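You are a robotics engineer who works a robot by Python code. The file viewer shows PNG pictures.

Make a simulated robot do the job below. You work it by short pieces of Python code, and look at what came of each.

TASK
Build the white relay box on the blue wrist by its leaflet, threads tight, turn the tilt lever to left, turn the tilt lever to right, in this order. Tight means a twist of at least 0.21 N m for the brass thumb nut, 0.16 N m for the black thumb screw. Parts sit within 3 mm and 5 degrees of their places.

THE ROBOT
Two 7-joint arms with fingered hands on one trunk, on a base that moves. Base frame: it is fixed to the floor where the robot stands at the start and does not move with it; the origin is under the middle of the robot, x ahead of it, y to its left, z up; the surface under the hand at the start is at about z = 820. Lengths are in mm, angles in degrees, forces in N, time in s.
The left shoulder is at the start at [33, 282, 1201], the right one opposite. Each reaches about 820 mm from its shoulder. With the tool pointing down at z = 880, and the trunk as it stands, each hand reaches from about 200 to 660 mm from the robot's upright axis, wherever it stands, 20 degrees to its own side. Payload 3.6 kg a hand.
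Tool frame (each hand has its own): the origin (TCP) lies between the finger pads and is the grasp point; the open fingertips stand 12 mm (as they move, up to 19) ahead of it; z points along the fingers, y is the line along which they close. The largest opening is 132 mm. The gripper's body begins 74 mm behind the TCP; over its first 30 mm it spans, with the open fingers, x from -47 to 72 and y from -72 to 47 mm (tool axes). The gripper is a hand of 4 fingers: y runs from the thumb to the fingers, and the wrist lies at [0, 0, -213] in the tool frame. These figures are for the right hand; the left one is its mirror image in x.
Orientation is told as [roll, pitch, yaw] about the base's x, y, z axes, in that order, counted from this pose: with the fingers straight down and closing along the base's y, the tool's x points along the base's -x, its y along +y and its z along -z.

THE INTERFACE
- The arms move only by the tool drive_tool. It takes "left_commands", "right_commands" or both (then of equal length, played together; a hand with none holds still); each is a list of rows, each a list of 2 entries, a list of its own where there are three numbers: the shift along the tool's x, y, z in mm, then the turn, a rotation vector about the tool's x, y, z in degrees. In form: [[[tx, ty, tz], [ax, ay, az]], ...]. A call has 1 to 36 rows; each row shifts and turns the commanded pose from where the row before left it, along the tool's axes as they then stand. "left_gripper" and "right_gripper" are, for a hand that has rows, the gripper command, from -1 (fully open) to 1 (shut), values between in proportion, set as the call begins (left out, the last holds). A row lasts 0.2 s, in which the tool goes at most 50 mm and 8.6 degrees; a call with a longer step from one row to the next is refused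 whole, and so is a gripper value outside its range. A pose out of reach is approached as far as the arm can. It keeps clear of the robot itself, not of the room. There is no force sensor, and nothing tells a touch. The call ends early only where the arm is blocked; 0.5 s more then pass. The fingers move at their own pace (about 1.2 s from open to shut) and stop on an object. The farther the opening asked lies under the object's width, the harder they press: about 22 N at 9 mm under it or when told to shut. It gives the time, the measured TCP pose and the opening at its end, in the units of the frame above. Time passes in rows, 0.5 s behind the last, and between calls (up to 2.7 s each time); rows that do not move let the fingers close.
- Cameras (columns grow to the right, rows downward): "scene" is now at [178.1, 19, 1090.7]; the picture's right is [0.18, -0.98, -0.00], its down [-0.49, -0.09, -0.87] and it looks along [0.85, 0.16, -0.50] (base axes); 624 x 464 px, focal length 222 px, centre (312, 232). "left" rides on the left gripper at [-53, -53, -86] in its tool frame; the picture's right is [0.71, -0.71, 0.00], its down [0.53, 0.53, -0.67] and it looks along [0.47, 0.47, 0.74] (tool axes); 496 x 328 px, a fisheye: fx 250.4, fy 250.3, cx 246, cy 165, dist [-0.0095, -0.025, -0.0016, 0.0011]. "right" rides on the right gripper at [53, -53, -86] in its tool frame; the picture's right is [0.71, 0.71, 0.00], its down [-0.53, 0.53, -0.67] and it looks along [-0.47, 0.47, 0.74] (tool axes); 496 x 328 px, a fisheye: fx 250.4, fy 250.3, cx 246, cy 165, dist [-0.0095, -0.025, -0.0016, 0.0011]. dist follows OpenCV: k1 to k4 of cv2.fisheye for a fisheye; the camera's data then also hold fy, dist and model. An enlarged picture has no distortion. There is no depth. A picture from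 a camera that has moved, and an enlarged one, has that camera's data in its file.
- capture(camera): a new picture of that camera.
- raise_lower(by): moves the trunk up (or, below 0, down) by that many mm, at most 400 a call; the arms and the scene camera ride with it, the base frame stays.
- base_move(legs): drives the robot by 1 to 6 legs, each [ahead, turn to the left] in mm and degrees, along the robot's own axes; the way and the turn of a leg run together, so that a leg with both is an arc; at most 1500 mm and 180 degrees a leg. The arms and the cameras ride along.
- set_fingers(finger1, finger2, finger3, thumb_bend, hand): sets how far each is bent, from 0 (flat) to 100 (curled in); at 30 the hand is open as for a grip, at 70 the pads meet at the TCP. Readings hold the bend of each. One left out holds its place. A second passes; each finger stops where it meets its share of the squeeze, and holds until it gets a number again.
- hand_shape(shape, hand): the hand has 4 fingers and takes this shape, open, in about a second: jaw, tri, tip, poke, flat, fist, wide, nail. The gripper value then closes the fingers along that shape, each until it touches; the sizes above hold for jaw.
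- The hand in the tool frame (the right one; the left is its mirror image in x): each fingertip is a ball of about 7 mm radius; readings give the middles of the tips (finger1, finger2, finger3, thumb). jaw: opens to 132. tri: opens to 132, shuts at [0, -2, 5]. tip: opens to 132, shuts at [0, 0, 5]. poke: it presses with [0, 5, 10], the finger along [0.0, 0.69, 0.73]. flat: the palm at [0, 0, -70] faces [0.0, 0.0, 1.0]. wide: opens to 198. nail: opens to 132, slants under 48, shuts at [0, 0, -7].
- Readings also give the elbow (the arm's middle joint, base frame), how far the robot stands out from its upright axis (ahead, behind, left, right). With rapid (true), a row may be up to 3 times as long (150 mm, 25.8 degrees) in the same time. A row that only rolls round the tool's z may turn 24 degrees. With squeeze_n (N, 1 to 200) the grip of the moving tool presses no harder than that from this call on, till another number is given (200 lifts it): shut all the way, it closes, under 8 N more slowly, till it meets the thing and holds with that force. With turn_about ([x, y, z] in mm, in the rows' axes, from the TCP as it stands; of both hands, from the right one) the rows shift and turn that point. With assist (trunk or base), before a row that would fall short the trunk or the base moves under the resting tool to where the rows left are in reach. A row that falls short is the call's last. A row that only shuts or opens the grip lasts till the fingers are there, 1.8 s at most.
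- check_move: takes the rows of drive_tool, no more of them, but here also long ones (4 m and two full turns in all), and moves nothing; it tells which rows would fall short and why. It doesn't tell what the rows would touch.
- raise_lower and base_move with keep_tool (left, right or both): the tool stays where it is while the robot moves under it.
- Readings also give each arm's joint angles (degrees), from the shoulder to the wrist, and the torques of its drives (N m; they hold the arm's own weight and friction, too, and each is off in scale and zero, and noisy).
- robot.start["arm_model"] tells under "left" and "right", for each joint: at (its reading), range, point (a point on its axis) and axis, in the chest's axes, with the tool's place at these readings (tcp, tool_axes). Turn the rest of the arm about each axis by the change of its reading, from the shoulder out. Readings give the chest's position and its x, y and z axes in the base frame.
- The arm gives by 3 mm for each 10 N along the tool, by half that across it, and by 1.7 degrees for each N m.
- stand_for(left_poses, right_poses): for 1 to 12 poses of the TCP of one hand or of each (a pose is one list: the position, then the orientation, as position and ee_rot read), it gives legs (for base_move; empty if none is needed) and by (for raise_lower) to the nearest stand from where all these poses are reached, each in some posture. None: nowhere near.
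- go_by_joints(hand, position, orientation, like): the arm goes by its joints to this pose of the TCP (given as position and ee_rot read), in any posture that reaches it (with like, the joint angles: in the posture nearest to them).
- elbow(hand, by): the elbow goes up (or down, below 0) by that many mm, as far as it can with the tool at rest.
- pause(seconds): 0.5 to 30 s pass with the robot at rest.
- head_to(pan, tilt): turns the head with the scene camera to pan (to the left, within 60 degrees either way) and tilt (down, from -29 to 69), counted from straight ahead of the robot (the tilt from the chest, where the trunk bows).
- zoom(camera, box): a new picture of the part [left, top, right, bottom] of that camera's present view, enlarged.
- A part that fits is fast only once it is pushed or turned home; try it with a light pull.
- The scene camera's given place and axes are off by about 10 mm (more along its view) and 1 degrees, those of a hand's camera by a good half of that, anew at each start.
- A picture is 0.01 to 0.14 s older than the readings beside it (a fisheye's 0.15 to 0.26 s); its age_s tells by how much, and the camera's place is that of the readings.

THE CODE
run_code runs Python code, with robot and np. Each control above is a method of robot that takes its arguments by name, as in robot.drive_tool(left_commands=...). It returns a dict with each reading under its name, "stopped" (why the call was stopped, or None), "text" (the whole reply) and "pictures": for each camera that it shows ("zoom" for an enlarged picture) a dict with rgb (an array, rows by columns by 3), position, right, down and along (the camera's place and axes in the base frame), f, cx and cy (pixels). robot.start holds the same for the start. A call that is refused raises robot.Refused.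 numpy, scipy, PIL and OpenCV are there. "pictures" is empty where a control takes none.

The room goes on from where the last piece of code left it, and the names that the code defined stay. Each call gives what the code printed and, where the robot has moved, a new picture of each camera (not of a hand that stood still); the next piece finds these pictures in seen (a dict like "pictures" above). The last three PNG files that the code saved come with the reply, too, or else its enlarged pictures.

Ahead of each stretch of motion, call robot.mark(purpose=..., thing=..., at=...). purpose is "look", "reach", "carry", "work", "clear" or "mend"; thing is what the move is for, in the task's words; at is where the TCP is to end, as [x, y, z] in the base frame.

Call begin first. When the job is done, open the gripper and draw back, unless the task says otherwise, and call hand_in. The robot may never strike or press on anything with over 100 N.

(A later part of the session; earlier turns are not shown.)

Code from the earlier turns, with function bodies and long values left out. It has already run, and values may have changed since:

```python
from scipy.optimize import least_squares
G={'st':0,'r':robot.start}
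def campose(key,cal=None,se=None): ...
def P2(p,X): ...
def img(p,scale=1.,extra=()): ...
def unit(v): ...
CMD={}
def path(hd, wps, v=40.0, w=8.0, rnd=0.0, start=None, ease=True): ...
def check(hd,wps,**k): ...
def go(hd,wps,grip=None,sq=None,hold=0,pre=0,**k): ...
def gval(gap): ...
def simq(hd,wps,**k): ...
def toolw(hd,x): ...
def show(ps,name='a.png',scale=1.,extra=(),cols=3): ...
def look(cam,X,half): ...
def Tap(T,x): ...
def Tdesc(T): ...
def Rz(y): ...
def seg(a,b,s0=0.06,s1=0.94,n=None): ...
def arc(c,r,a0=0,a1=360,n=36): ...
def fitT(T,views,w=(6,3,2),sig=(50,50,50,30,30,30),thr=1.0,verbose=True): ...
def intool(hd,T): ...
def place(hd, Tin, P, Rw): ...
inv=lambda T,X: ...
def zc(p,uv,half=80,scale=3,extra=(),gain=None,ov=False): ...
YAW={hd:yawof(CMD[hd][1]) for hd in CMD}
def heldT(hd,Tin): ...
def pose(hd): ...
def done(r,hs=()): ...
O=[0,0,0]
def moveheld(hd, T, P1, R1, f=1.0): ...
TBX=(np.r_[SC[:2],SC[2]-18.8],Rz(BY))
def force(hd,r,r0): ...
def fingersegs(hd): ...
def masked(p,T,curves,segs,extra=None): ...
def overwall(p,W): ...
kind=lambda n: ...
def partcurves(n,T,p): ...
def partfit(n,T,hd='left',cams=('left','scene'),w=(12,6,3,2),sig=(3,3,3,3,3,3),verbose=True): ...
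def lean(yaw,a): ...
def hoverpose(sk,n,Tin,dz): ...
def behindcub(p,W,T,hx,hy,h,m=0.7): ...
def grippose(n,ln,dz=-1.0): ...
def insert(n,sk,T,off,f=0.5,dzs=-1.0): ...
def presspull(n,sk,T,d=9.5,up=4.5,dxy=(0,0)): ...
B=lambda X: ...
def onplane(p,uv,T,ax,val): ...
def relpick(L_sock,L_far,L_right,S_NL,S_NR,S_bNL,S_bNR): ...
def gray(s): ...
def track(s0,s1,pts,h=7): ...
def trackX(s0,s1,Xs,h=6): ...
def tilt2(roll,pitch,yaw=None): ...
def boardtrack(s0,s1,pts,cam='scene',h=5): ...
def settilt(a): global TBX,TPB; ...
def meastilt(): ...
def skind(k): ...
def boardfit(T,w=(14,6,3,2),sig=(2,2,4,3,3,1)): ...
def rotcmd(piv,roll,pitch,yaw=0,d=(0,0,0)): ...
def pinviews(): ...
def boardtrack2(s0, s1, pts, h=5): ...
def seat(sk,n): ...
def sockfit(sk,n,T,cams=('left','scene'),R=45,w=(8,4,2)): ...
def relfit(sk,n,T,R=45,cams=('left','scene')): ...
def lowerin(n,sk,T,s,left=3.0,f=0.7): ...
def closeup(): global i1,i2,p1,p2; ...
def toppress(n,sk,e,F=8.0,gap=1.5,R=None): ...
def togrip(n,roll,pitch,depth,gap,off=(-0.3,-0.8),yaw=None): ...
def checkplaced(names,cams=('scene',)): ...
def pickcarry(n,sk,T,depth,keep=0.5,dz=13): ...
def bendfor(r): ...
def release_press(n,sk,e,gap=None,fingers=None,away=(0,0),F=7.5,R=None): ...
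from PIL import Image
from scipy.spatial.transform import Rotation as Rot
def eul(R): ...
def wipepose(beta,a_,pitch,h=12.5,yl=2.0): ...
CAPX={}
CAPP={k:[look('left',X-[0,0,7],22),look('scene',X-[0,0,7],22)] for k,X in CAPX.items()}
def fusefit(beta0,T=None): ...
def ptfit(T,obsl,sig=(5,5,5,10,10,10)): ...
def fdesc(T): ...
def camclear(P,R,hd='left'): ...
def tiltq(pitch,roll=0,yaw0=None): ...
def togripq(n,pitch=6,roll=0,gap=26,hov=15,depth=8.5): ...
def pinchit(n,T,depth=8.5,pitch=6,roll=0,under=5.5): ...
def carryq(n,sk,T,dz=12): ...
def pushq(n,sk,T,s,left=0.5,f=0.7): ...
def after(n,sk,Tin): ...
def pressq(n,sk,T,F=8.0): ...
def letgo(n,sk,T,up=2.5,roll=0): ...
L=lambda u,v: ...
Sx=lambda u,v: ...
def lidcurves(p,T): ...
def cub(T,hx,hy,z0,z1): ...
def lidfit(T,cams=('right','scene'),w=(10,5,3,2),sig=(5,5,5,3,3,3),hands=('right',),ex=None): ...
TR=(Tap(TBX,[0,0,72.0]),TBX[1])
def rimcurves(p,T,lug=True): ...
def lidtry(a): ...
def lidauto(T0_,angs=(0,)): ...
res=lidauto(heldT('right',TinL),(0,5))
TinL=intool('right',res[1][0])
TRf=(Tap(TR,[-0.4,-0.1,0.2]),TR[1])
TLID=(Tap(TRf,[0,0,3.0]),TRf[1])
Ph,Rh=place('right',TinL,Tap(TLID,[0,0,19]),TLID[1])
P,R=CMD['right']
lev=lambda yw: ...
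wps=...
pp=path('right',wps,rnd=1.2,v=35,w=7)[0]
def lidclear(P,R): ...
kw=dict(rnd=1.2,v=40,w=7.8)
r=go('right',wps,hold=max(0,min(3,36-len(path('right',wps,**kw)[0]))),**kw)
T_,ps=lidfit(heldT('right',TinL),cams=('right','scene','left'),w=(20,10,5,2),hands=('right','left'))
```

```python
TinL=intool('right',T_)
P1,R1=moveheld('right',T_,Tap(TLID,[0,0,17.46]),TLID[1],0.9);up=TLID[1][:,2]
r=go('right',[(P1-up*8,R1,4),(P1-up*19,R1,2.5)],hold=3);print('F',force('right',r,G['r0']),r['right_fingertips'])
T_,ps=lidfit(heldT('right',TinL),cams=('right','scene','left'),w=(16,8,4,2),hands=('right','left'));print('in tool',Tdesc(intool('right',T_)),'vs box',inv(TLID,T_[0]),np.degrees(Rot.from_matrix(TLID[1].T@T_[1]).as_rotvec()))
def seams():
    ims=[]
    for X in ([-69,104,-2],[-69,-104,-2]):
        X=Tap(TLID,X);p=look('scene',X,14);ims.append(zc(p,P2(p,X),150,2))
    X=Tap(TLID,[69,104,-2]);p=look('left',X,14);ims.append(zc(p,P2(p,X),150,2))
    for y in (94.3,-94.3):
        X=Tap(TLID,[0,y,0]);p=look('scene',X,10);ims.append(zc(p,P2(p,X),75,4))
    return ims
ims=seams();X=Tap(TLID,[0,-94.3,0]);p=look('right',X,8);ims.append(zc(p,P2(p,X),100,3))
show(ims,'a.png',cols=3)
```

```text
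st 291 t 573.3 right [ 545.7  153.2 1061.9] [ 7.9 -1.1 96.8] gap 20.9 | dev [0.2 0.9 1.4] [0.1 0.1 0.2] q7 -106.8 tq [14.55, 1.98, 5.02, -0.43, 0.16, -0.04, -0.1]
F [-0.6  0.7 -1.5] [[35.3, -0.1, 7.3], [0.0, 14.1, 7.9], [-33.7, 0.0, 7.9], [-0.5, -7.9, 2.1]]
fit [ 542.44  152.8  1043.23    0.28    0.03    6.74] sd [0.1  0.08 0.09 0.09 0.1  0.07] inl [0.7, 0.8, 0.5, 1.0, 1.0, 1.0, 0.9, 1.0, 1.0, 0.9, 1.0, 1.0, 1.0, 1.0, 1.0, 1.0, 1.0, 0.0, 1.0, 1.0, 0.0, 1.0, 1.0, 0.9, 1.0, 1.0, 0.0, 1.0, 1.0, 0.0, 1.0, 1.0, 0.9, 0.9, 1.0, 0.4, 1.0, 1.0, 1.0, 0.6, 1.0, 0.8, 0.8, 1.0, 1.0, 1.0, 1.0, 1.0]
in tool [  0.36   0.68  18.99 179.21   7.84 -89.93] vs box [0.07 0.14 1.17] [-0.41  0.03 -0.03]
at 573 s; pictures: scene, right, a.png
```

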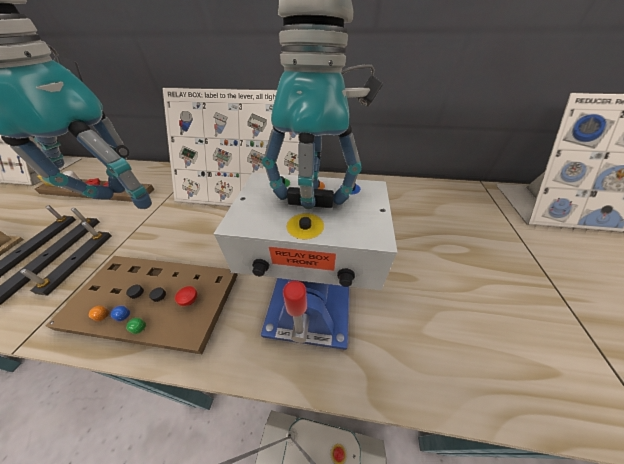

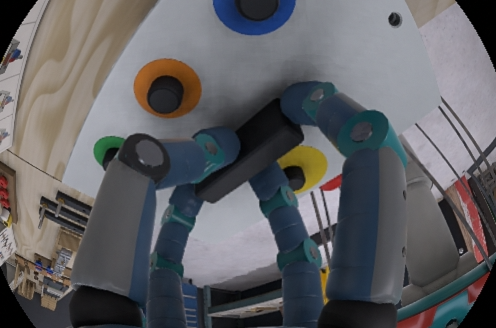

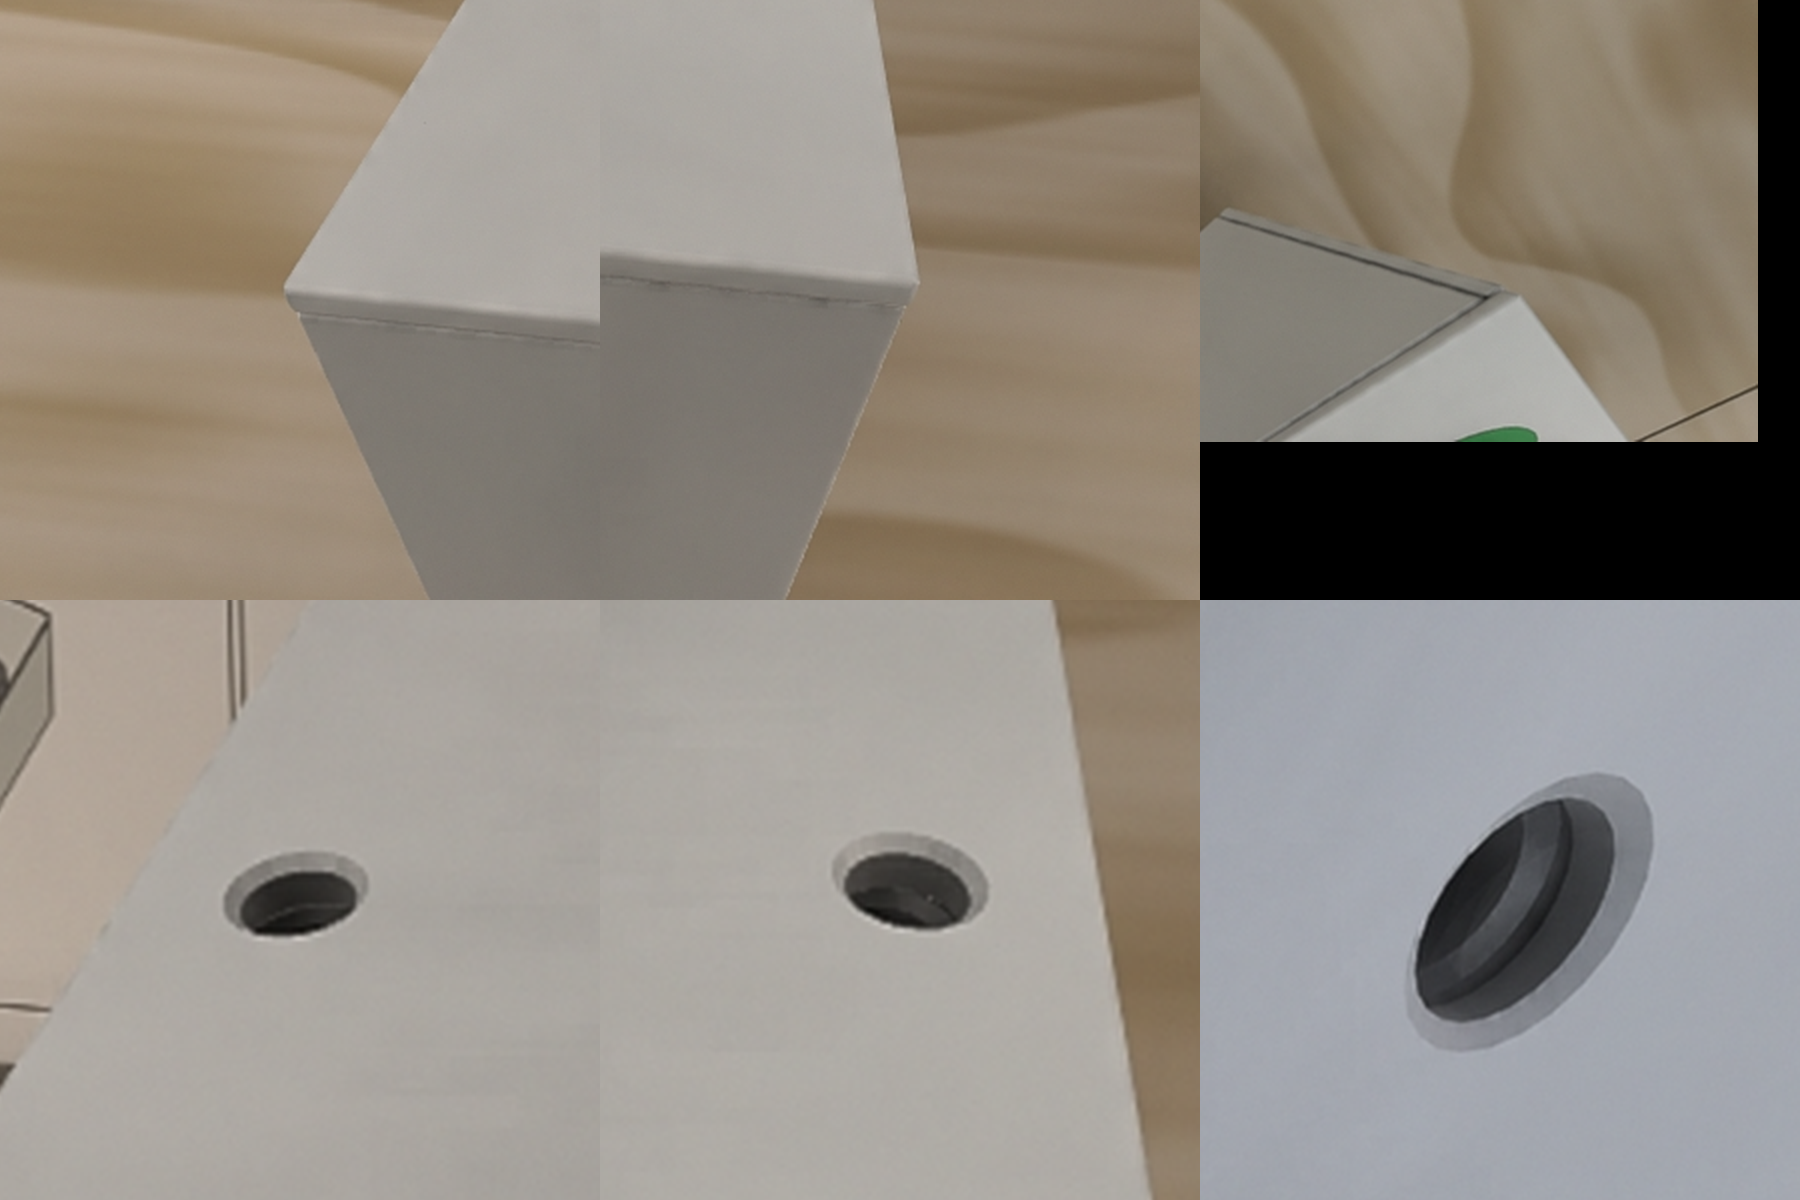

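```python
robot.mark(purpose='work',thing='lid',at=list(map(float,pose('right')[0])))
P,R=CMD['right'];r=go('right',[(P+[0,0,-3],R,3)],hold=1);print('F',force('right',r,G['r0']))
robot.mark(purpose='clear',thing='lid',at=[540.,-190.,1150.])
r=go('right',[(P+[0,0,1.0],R,4)])
r=done(robot.set_fingers(hand='right',finger1=46,finger3=46,finger2=61,thumb_bend=60),['right']);print(r['right_fingertips'])
P,R=CMD['right']
r=go('right',[(P+[0,0,22],R,10),(P+[0,-10,55],R,25),([540,-190,1150],55)],rnd=0.8,hold=2)
meastilt();print(G['tilt'])
TL,ps=lidfit(T_,cams=('right','scene','left'),w=(8,4,2),hands=('right','left'));print('vs box',inv(TLID,TL[0]),np.degrees(Rot.from_matrix(TLID[1].T@TL[1]).as_rotvec()))
show(ps,'a.png',scale=1.3,cols=2)
```

```text
st 292 t 573.8 right [ 545.8  153.6 1062.4] [ 7.8 -1.2 96.8] gap 20.9 | dev [0.3 1.3 4.9] [0.2 0.1 0.2] q7 -107.0 tq [12.48, 1.71, 3.63, -0.53, 0.03, 0.04, -0.1]
F [-0.6  0.9 -6.9]
st 293 t 574.3 right [ 546.   154.  1062.6] [ 7.9 -1.1 96.9] gap 20.9 | dev [0.4 1.8 1.1] [0.1 0.2 0.2] q7 -106.9 tq [13.94, 1.7, 4.8, -0.53, 0.1, 0.16, -0.08]
st 294 t 575.5 right [ 545.7  154.1 1061.5] [ 7.9 -1.2 96.9] gap 36.8 | dev [0.2 1.9 0. ] [0.2 0.2 0.2] q7 -106.9 tq [14.1, 3.02, 4.64, -0.49, 0.04, -0.09, -0.08]
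[[45.8, -0.2, 4.1], [-0.5, 21.1, 5.6], [-46.3, 0.7, 5.3], [-0.2, -23.1, 5.0]]
st 295 t 578.5 right [ 542.1 -189.8 1148.2] [ 0.1  0.2 55.2] gap 36.8 | dev [ 2.1  0.2 -1.8] [-0.1  0.2  0.2] q7 -75.9 tq [11.43, 2.68, 4.44, -1.35, -0.04, -0.19, -0.06]
0.6960416683603687
fit [ 543.07  153.65 1043.07    0.34    0.06    6.68] sd [0.11 0.09 0.11 0.08 0.09 0.08] inl [1.0, 0.0, 0.1, 0.1, 0.1, 0.2, 1.0, 0.0, 1.0, 1.0, 1.0, 1.0, 1.0, 1.0, 1.0, 1.0, 0.0, 0.3, 1.0, 1.0, 1.0, 1.0, 1.0, 1.0, 1.0, 1.0, 0.3, 0.9, 1.0, 1.0, 0.8, 1.0, 1.0, 1.0, 1.0, 1.0, 1.0, 1.0, 1.0]
vs box [0.8  0.91 1.  ] [-0.36  0.06 -0.1 ]
at 579 s; pictures: scene, right, a.png
```

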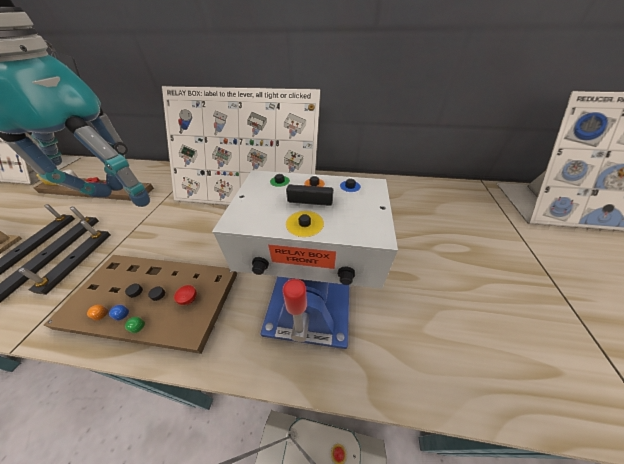

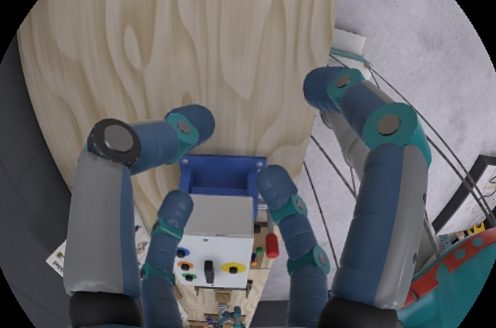

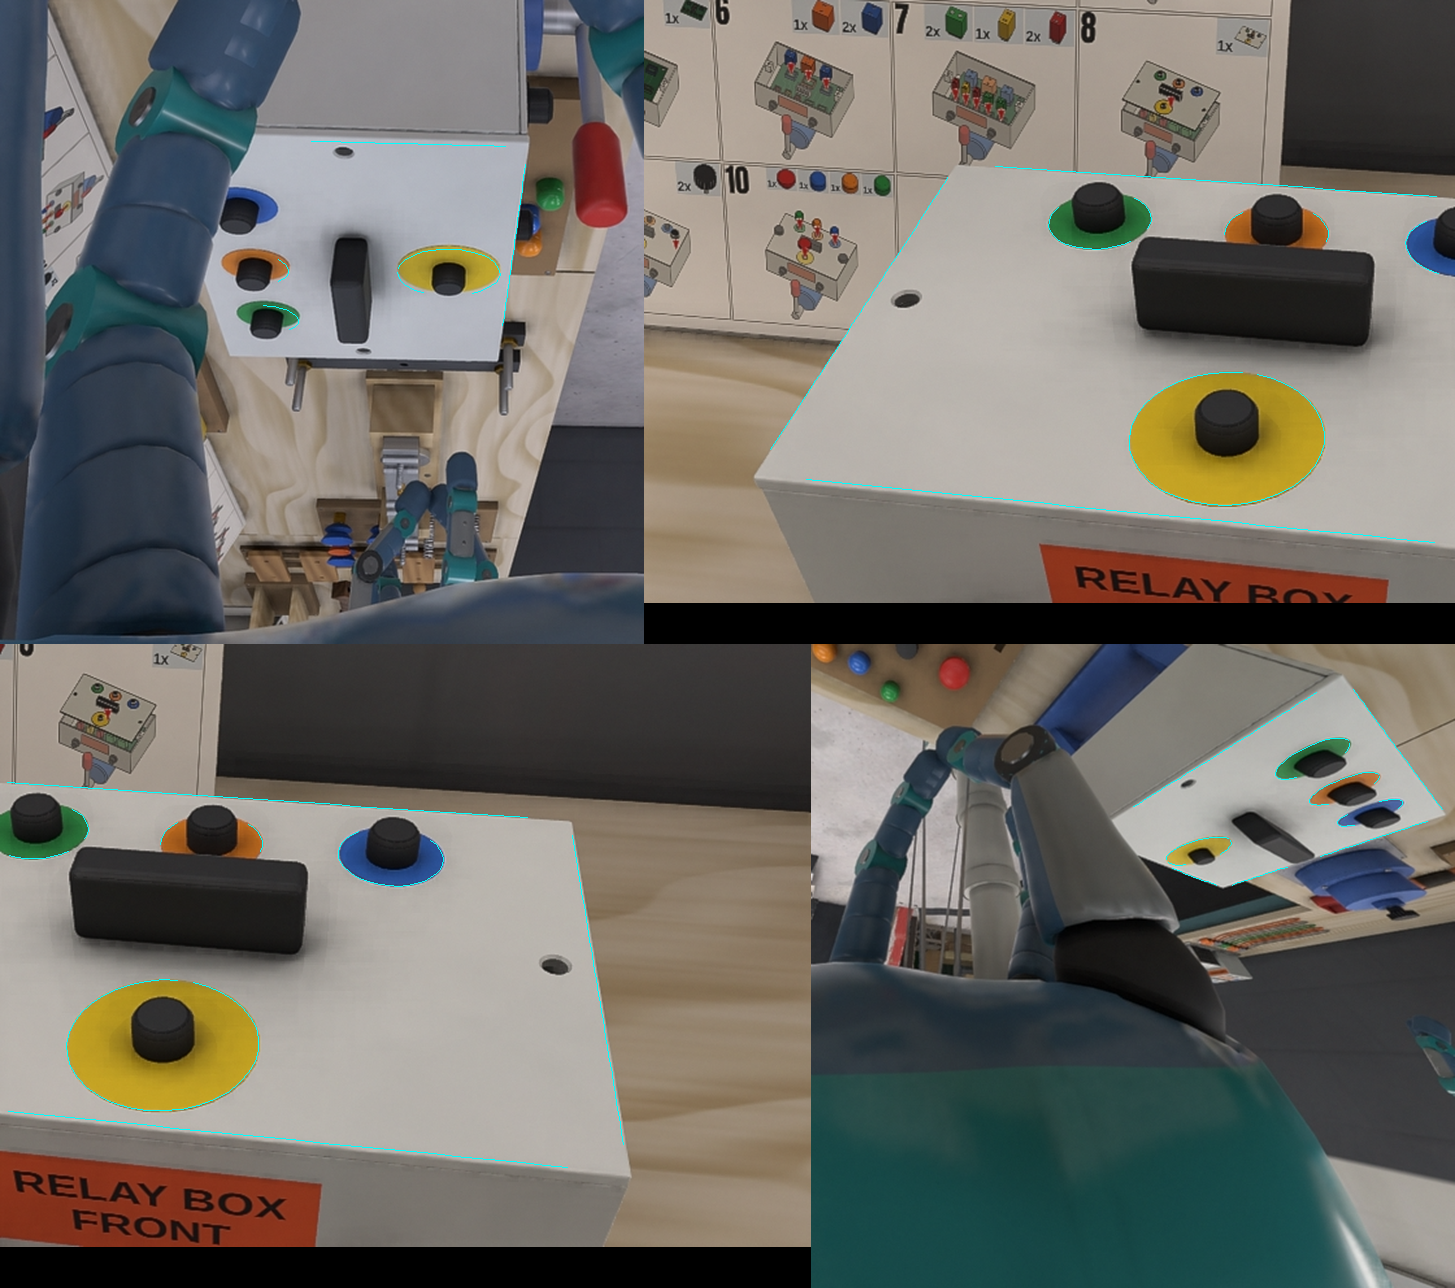

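```python
print(O)
def cylcurves(p,T,r,h,sil=True,bottom=True):
    oc=inv(T,campose(p['key'])[1]);a0=np.degrees(np.arctan2(oc[1],oc[0]));d=np.hypot(oc[0],oc[1]);da=np.degrees(np.arccos(min(r/d,1)))
    cv=[arc([0,0,0],r,a0+da+5,a0+360-da-5,n=28)]
    if bottom and da>15: cv.append(arc([0,0,-h],r,a0-da+5,a0+da-5,n=24))
    if sil:
        for s in (1,-1):
            u=np.radians(a0+s*da);x=np.array([r*np.cos(u),r*np.sin(u),0]);cv.append(seg(x,x-[0,0,h],0.15,0.85,8))
    return cv
for k in ('scr1','scr2'):
    views=CAPP[k]+[look('scene',CAPX[k]-[0,0,7],22),look('left',CAPX[k]-[0,0,7],22)]
    for r_,h_ in ((11.3,11),(11.3,13)):
        T0=(CAPX[k],np.eye(3));T1=fitT(T0,[(p,cylcurves(p,T0,r_,h_)) for p in views],w=(12,6,3,2),sig=(3,3,3,.1,.1,.1),thr=0.6)
    if k=='scr1': show(views,'a.png',scale=1.3,cols=2)
```

```text
[0, 0, 0]
fit [444.04 431.56 855.38   0.     0.    -0.  ] sd [0.09 0.09 0.15 0.1  0.1  0.1 ] inl [0.2, 0.2, 0.1, 1.0, 0.5, 0.4, 0.5, 1.0, 0.4, 0.4, 0.0, 1.0, 0.2, 0.6, 0.0, 0.2]
fit [444.67 431.1  856.01   0.     0.    -0.  ] sd [0.12 0.12 0.12 0.1  0.1  0.1 ] inl [0.2, 0.4, 0.1, 1.0, 0.8, 0.7, 0.4, 0.0, 0.8, 0.7, 0.5, 0.0, 0.2, 0.1, 0.0, 0.2]
fit [440.16 477.83 855.96   0.    -0.    -0.  ] sd [0.09 0.14 0.15 0.1  0.1  0.1 ] inl [0.1, 0.4, 1.0, 1.0, 0.6, 0.2, 1.0, 0.1, 0.5, 0.4, 1.0, 0.0, 0.1, 0.2, 0.0, 0.0]
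fit [439.99 478.79 855.52   0.     0.    -0.  ] sd [0.12 0.13 0.14 0.1  0.1  0.1 ] inl [0.1, 0.2, 0.1, 0.0, 0.8, 0.8, 0.0, 0.5, 0.7, 0.8, 0.0, 0.0, 0.3, 0.2, 0.0, 1.0]
at 579 s; pictures: a.png
```

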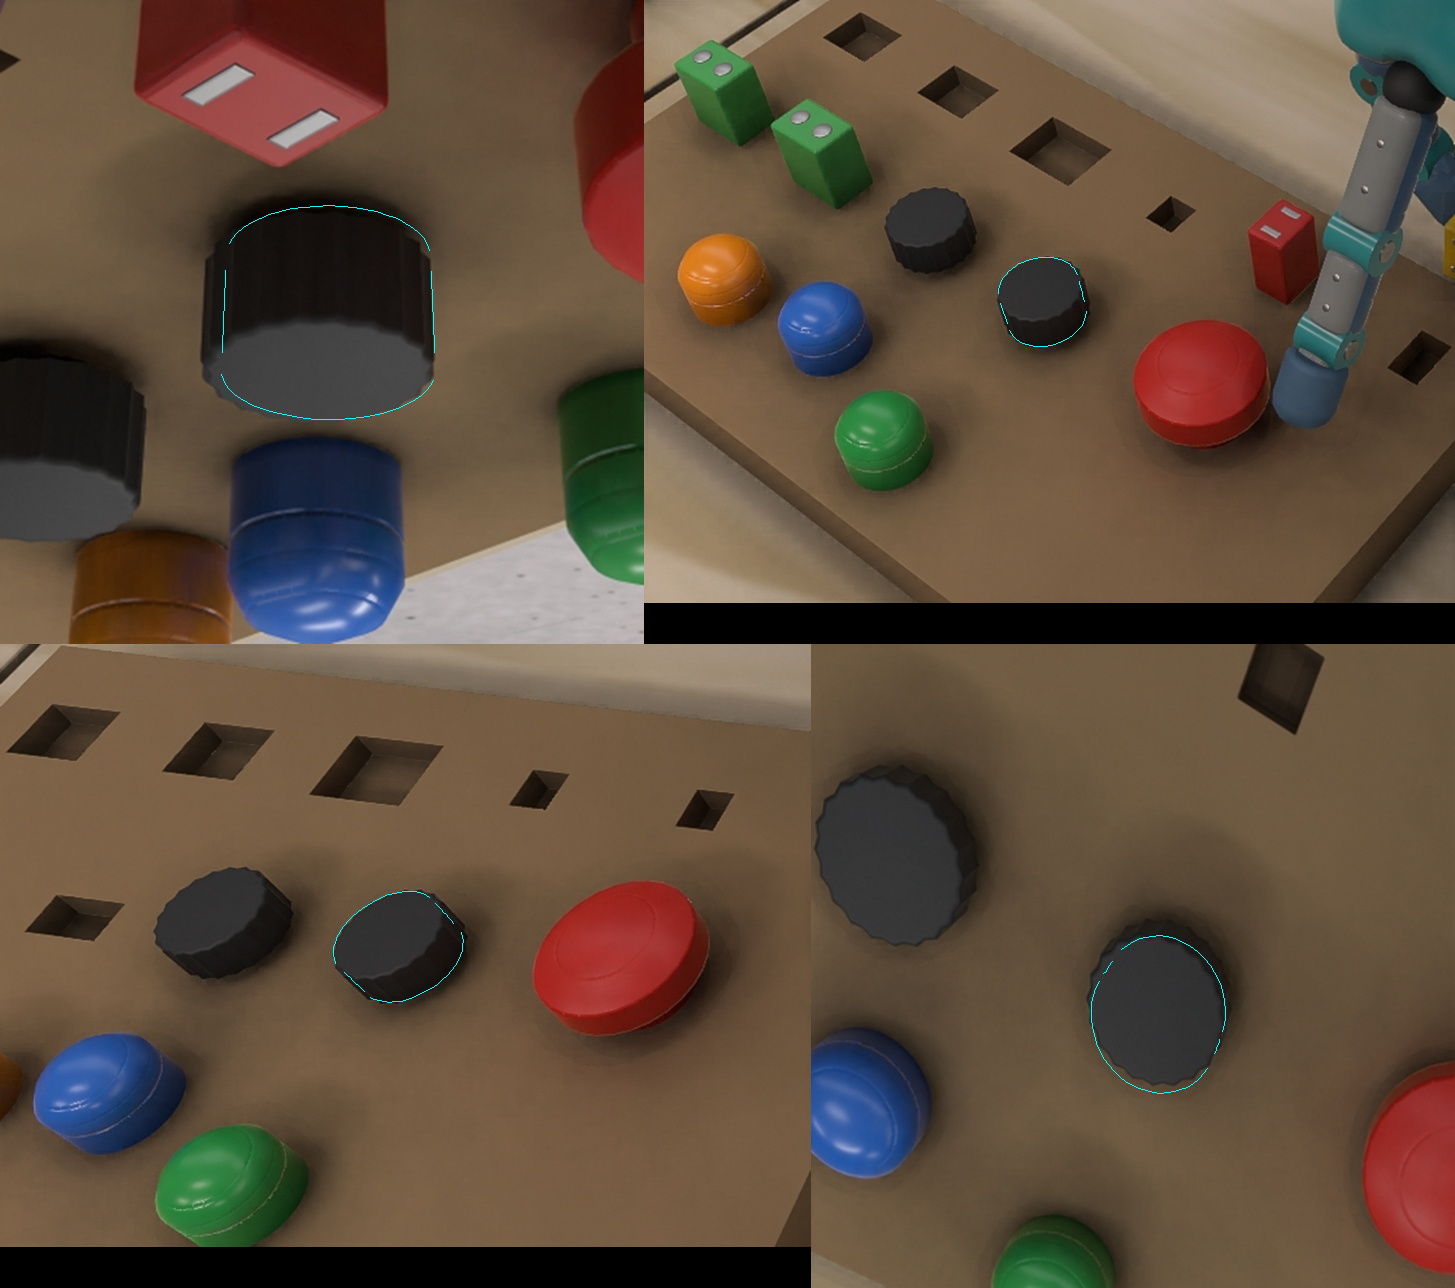

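```python
SR,SH=12.2,12.3;SCR={}
for k in ('scr1','scr2'):
    views=CAPP[k]+[look('scene',CAPX[k]-[0,0,7],22)]
    T0=(CAPX[k],np.eye(3));T1=fitT(T0,[(p,cylcurves(p,T0,SR,SH)) for p in views],w=(12,6,3),sig=(3,3,3,.1,.1,.1),thr=0.6);SCR[k]=T1[0]
def scrfit(T,cams=('left','scene'),w=(12,6,3),sig=(3,3,3,.1,.1,.01),shank=None,verbose=False):
    segs=fingersegs('left');views=[]
    for c in cams:
        try: p=look(c,Tap(T,[0,0,-11]),24)
        except ValueError: continue
        cv=cylcurves(p,T,SR,SH)
        if shank is not None:
            Ts=(Tap(T,[0,0,-SH]),T[1]);oc=inv(T,campose(p['key'])[1]);hide=(SR-3)*oc[2]/np.hypot(oc[0],oc[1])*1.25
            for cc in cylcurves(p,Ts,shank[0],shank[1])[1:]:
                X=cc[0]-[0,0,SH];ok=X[:,2]<-SH-hide
                if ok.sum()>2: cv.append((X[ok],cc[1][ok]))
        views.append((p,masked(p,T,cv,segs+(fingersegs('right') if c=='right' else []))))
    T=fitT(T,views,w=w,sig=sig,thr=0.6,verbose=verbose);return T,[v[0] for v in views]
def toscrew(k,yaw=142,depth=5.5,hov=13,first=()):
    top=SCR[k];Pg=top+[0,0,5-depth];robot.mark(purpose='reach',thing='black thumb screw',at=list(map(float,Pg)));Pc=Pg-[-1.8,-2.0,3.0]
    wps=list(first)+[(Pc+[0,0,75],yaw),(Pc+[0,0,hov+10],yaw,25),(Pc+[0,0,hov],yaw,12)];print(simq('left',wps,rnd=0.8))
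    r=go('left',wps,grip=gval(36),rnd=0.8,hold=3);print(r['left_fingertips'])
    T,ps=scrfit((top,np.eye(3)));print('screw',T[0],'hand',pose('left')[0]);return T,ps
robot.mark(purpose='reach',thing='black thumb screw',at=list(map(float,SCR['scr1'])))
r=done(robot.hand_shape(shape='jaw',hand='left'),['left'])
T,ps=toscrew('scr1')
show(ps,'a.png',scale=1.4)
```

```text
fit [445.32 431.79 854.23   0.    -0.     0.  ] sd [0.1  0.11 0.12 0.1  0.1  0.1 ] inl [0.1, 0.7, 0.0, 1.0, 1.0, 0.4, 1.0, 1.0, 1.0, 0.1, 1.0, 1.0]
fit [439.88 479.89 853.98  -0.     0.    -0.  ] sd [0.1  0.16 0.13 0.1  0.1  0.1 ] inl [0.2, 0.7, 0.9, 0.1, 1.0, 0.4, 1.0, 1.0, 1.0, 0.1, 1.0, 0.0]
st 296 t 579.4 left [ 477.4  397.3 1072.9] [ 0.1 -0.1 80.1] gap 130.9 | dev [-0.6 -4.7  0.9] [0.1 0.1 0.1] q7 53.4 tq [8.48, 3.06, 3.17, -0.18, -0.15, -0.07, 0.1]
(array([  63.,   62., -117.,  106., -122.,   38.,  123.]), np.float64(0.1))
st 297 t 582.6 left [444.8 432.1 866.2] [  0.   -0.4 142.4] gap 36.4 | dev [-2.3 -1.7  2.5] [0.2 0.3 0.4] q7 123.8 tq [8.56, 7.66, 2.44, 1.32, -0.14, 0.04, 0.12]
[[-24.3, 0.0, 4.5], [0.1, 24.6, 5.5], [25.1, 0.1, 5.2], [-0.4, -24.8, 5.5]]
screw [444.81 431.64 854.71] hand [444.85 432.11 866.2 ]
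at 583 s; pictures: scene, left, a.png
```

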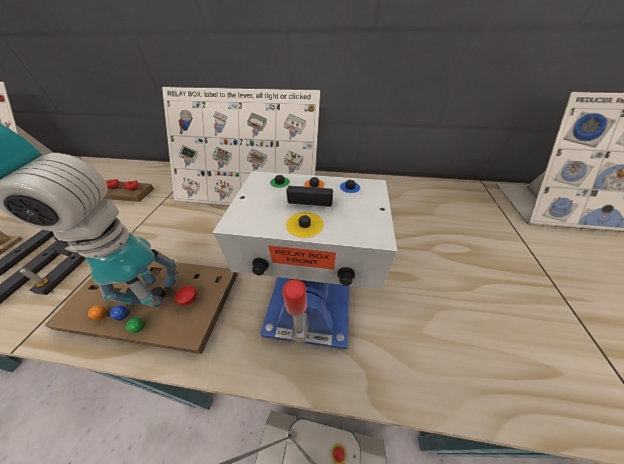

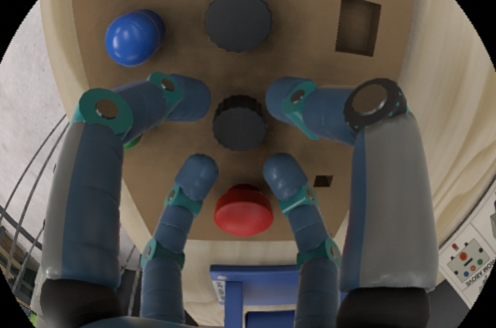

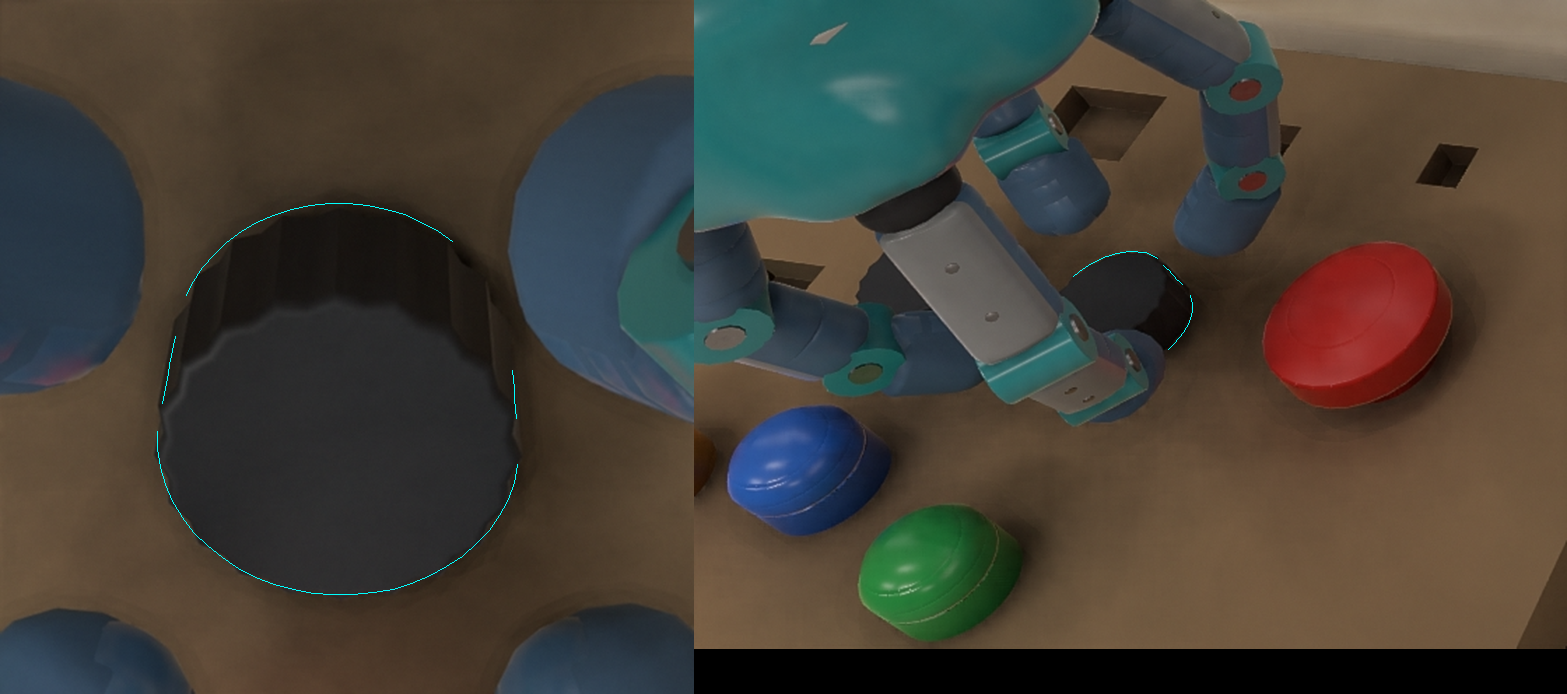

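```python
def gripscrew(T,depth=5.3):
    P,R=CMD['left'];c=T[0]+[0,0,5-depth]-pose('left')[0];print('move',c)
    r=go('left',[(P+c,R,5)],hold=1);print('miss',pose('left')[0]-(T[0]+[0,0,5-depth]))
    r=go('left',[],grip=1,hold=3);print(r['left_fingertips'],r['left_finger_gap'])
    T,ps=scrfit(T,sig=(3,3,1,3,3,.01));print('screw',Tdesc(T),'in tool',intool('left',T)[0]);return T,ps
T,ps=gripscrew((T[0]-[0,0,0.2],T[1]))
HOLE={'L':Tap(TL,[0,94.3,0]),'R':Tap(TL,[0,-94.3,0])};print(HOLE)
for k in HOLE:
    H=HOLE[k]+[0,0,17]
    for y0,y1 in ((172,-150),):
        wps=[([490,390,1080],y0),([H[0],H[1],1090],y0),(H,y0)];print(k,simq('left',wps),simq('left',wps+[(H,y1)]));c=check('left',wps+[(H,y1)])
show(ps,'a.png',scale=1.2)
```

```text
move [ -0.04  -0.48 -11.99]
st 298 t 583.7 left [445.2 432.2 855.1] [ -0.   -0.3 142.5] gap 36.4 | dev [-1.9 -1.2  3.3] [0.2 0.2 0.5] q7 123.6 tq [8.55, 6.93, 2.57, 0.94, -0.16, -0.05, 0.1]
miss [0.4  0.52 0.86]
st 299 t 585.3 left [444.8 431.9 854.8] [ -0.   -0.3 142.5] gap 19.5 | dev [-2.3 -1.5  3. ] [0.2 0.2 0.5] q7 123.7 tq [8.69, 7.37, 2.51, 1.14, -0.14, 0.0, 0.13]
[[-15.8, 0.5, 4.7], [0.4, 15.9, 4.2], [16.2, 0.9, 4.2], [-0.1, -15.0, 5.1]] 19.5
screw [444.19 431.43 855.56  -1.08  -0.21   0.  ] in tool [-0.23  0.71 -0.8 ]
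{'L': array([ 532.1 ,  247.31, 1043.63]), 'R': array([ 554.04,   60.  , 1042.51])}
L (array([  88.,   49., -101.,  113.,  -93.,   63.,  160.]), np.float64(0.0)) (array([  92.,   48., -105.,  113.,  -91.,   60., -162.]), np.float64(0.1))
52 rows: every row is in reach
left fingertips at the last pose, as now bent (base frame): [[518.0, 237.0, 1058.0], [540.0, 231.0, 1058.0], [546.0, 253.0, 1058.0], [524.0, 258.0, 1058.0]]
R (array([ 92.,  16., -95.,  86., -86.,  68., 165.]), np.float64(0.0)) (array([  90.,   17.,  -91.,   86.,  -89.,   71., -157.]), np.float64(0.1))
57 rows: every row is in reach
left fingertips at the last pose, as now bent (base frame): [[541.0, 49.0, 1057.0], [563.0, 44.0, 1057.0], [569.0, 66.0, 1057.0], [547.0, 71.0, 1057.0]]
at 585 s; pictures: scene, left, a.png
```

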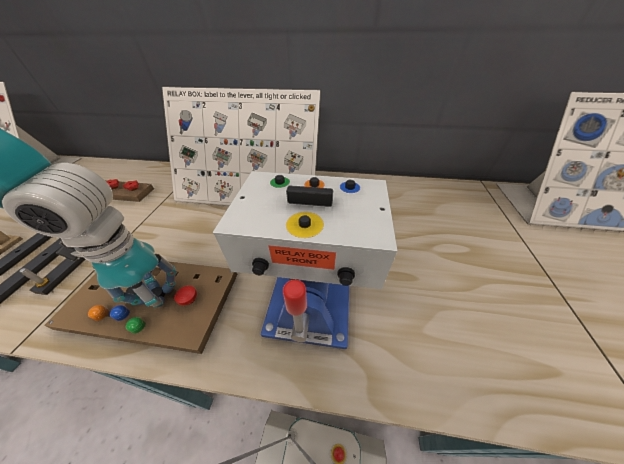

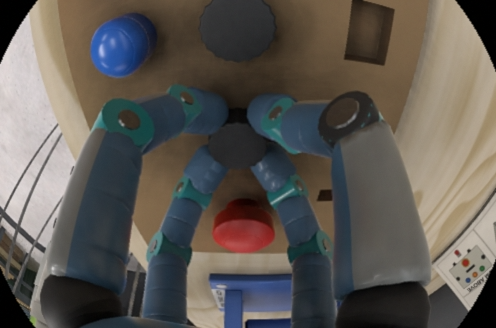

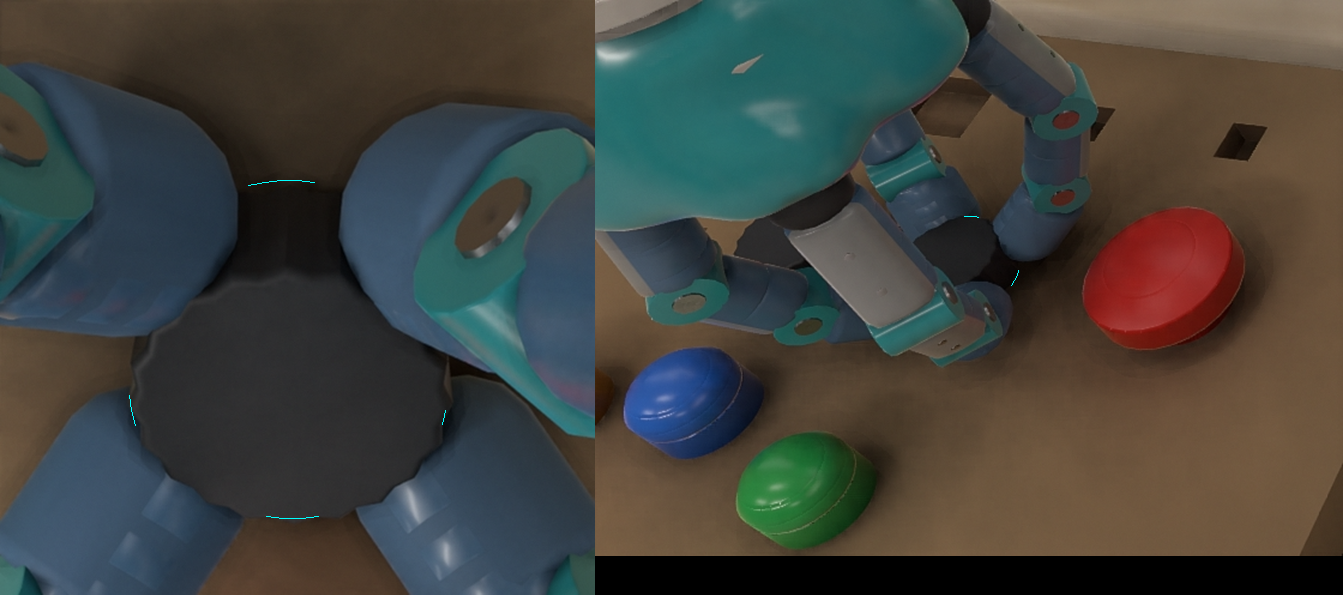

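```python
def carryscrew(k,T,hov=37.,yaw=172):
    Tin=intool('left',T);Tin=(Tin[0],pose('left')[1].T);H=HOLE[k]
    robot.mark(purpose='carry',thing='black thumb screw',at=list(map(float,H+[0,0,16])))
    P,R=CMD['left'];Ph=H+[0,0,hov-0.8]-[-0.5,-2.2,2.8]
    wps=[(P+[0,0,24],YAW['left'],8),(P+[0,-3,70],YAW['left'],25),([(P[0]+Ph[0])/2,365,1060],yaw),([Ph[0],300,1112],yaw),([Ph[0],Ph[1]+8,1112],yaw),(Ph,yaw,12)]
    r=go('left',wps,rnd=0.8,hold=3);G['r0']=r;print(r['left_fingertips']);return (toolw('left',Tin[0]),np.eye(3))
T=carryscrew('L',T)
ims=[]
for c in ('left','scene','right'):
    try:
        X=HOLE['L']+[0,0,17];p=look(c,X,27);ims.append(img(p,1.25,extra=[HOLE['L'],T[0],T[0]-[0,0,SH],T[0]-[0,0,SH+15]]))
    except ValueError: pass
show(ims,'a.png',cols=3)
```

```text
st 300 t 589.8 left [ 534.1  247.3 1078.8] [ -0.2   0.  172.5] gap 19.7 | dev [ 1.5 -2.2  1.8] [ 0.2 -0.   0.5] q7 160.0 tq [10.94, 5.24, 3.77, -0.43, -0.15, 0.01, 0.11]
[[-15.0, 0.4, 5.5], [0.4, 15.9, 4.2], [16.2, 0.9, 4.2], [0.0, -15.2, 4.1]]
shrunk
at 590 s; pictures: scene, left, a.png
```

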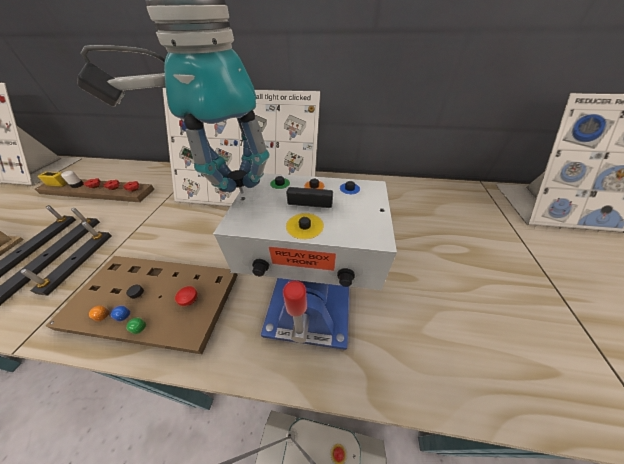

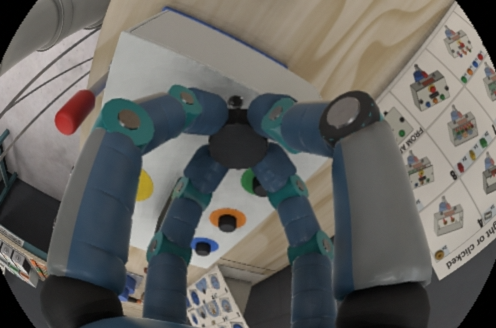

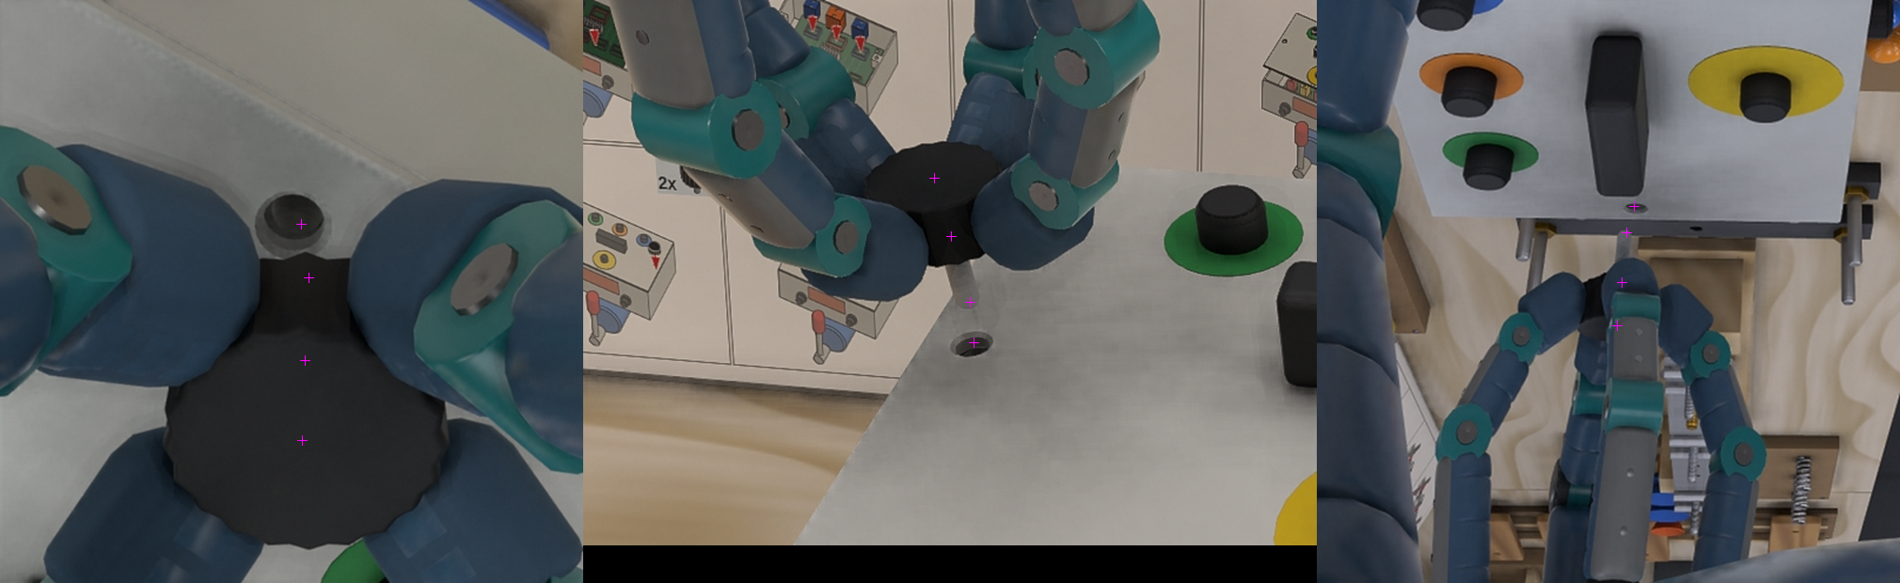

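```python
def tipviews(k,h=10,half=(55,40)):
    out=[];ims=[]
    for c,hf in zip(('scene','right'),half):
        X=HOLE[k]+[0,0,h];p=look(c,X,8);u=P2(p,X);s=400/hf
        im=img(p,1).crop((int(u[0])-hf,int(u[1])-hf,int(u[0])+hf,int(u[1])+hf)).resize((800,800),Image.LANCZOS);out.append((p,np.array([int(u[0])-hf,int(u[1])-hf]),s));ims.append(im)
    show(ims,'a.png',cols=2);return out
TV=tipviews('L',half=(80,70))
```

```text
at 590 s; pictures: a.png
```

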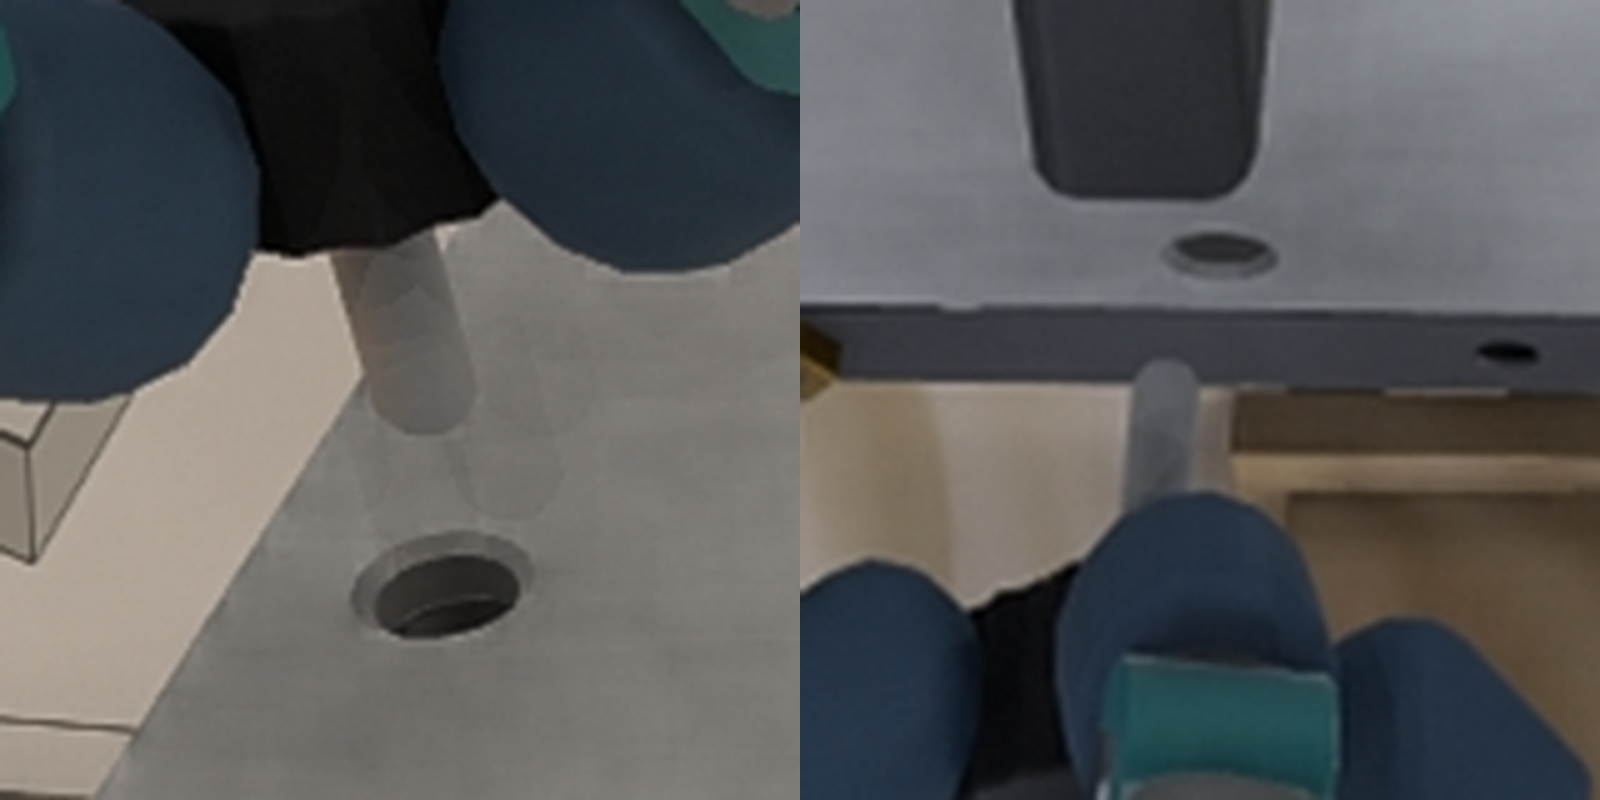

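```python
def tipsolve(k,TV,ob):
    H=HOLE[k]
    def f(x):
        d=x[:3];ax=np.array([x[3],x[4],1]);res=[]
        for i,((p,o,s),(uh,ut,ua)) in enumerate(zip(TV,ob)):
            h0=P2(p,H)*s;res+=list(P2(p,H+d)*s-h0-(np.array(ut)-uh));res+=list(P2(p,H+d+ax*x[5+i])*s-h0-(np.array(ua)-uh))
        return res
    s=least_squares(f,[0,0,9,0,0,8,8]);print('tip-hole',s.x[:3].round(2),'lean deg (x,y)',np.degrees(s.x[3:5]).round(1),'res',np.round(s.fun,1));return s.x
x=tipsolve('L',TV,[((443,586),(424,412),(386,245)),((421,254),(366,370),(357,490))])
print('hand-hole',pose('left')[0]-HOLE['L'])
```

```text
tip-hole [3.03 0.55 7.62] lean deg (x,y) [-1.5 -4.3] res [ 0.1  0.3 -0.  -0.  -0.3  0.4  0.  -0. ]
hand-hole [ 2.02  0.02 35.17]
at 590 s; pictures: none, as the robot has not moved
```

```python
def dropin(k,x,lean,extra=12.6):
    H=HOLE[k];tip=H+x[:3];ax=unit(np.array([np.tan(np.radians(lean[0])),np.tan(np.radians(lean[1])),1]));up=TL[1][:,2]
    D=Rot.from_rotvec(np.cross(ax,up)).as_matrix();P1,R1=moveheld('left',(tip,np.eye(3)),H+up*x[2],D,0.7)
    r=go('left',[(P1-up*1.5,R1,2),(P1-up*(x[2]+extra),R1,3)],hold=3);print('F',force('left',r,G['r0']),r['left_fingertips'],'hand-hole',pose('left')[0]-H)
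def gapview(k):
    ims=[]
    for c,hf in (('scene',110),('right',80)):
        X=HOLE[k]+[0,0,8];p=look(c,X,12);ims.append(zc(p,P2(p,X),hf,330/hf))
    p=look('left',HOLE[k]+[0,0,10],22);ims.append(img(p,1.15));show(ims,'a.png',cols=3)
dropin('L',x,(-1.7,-2.2));gapview('L')
```

```text
st 301 t 592.7 left [ 531.9  247.  1059.1] [  1.1  -0.8 172.7] gap 20.1 | dev [ 1.8 -2.7  2.3] [ 0.3 -0.3  0.7] q7 159.3 tq [9.15, 2.73, 3.09, 1.71, 0.56, -0.3, 0.13]
F [-3.9 -2.9 -3.2] [[-15.0, 0.4, 5.5], [0.4, 15.9, 4.2], [16.2, 0.9, 4.2], [0.0, -15.2, 4.1]] hand-hole [-0.18 -0.35 15.48]
at 593 s; pictures: scene, left, a.png
```

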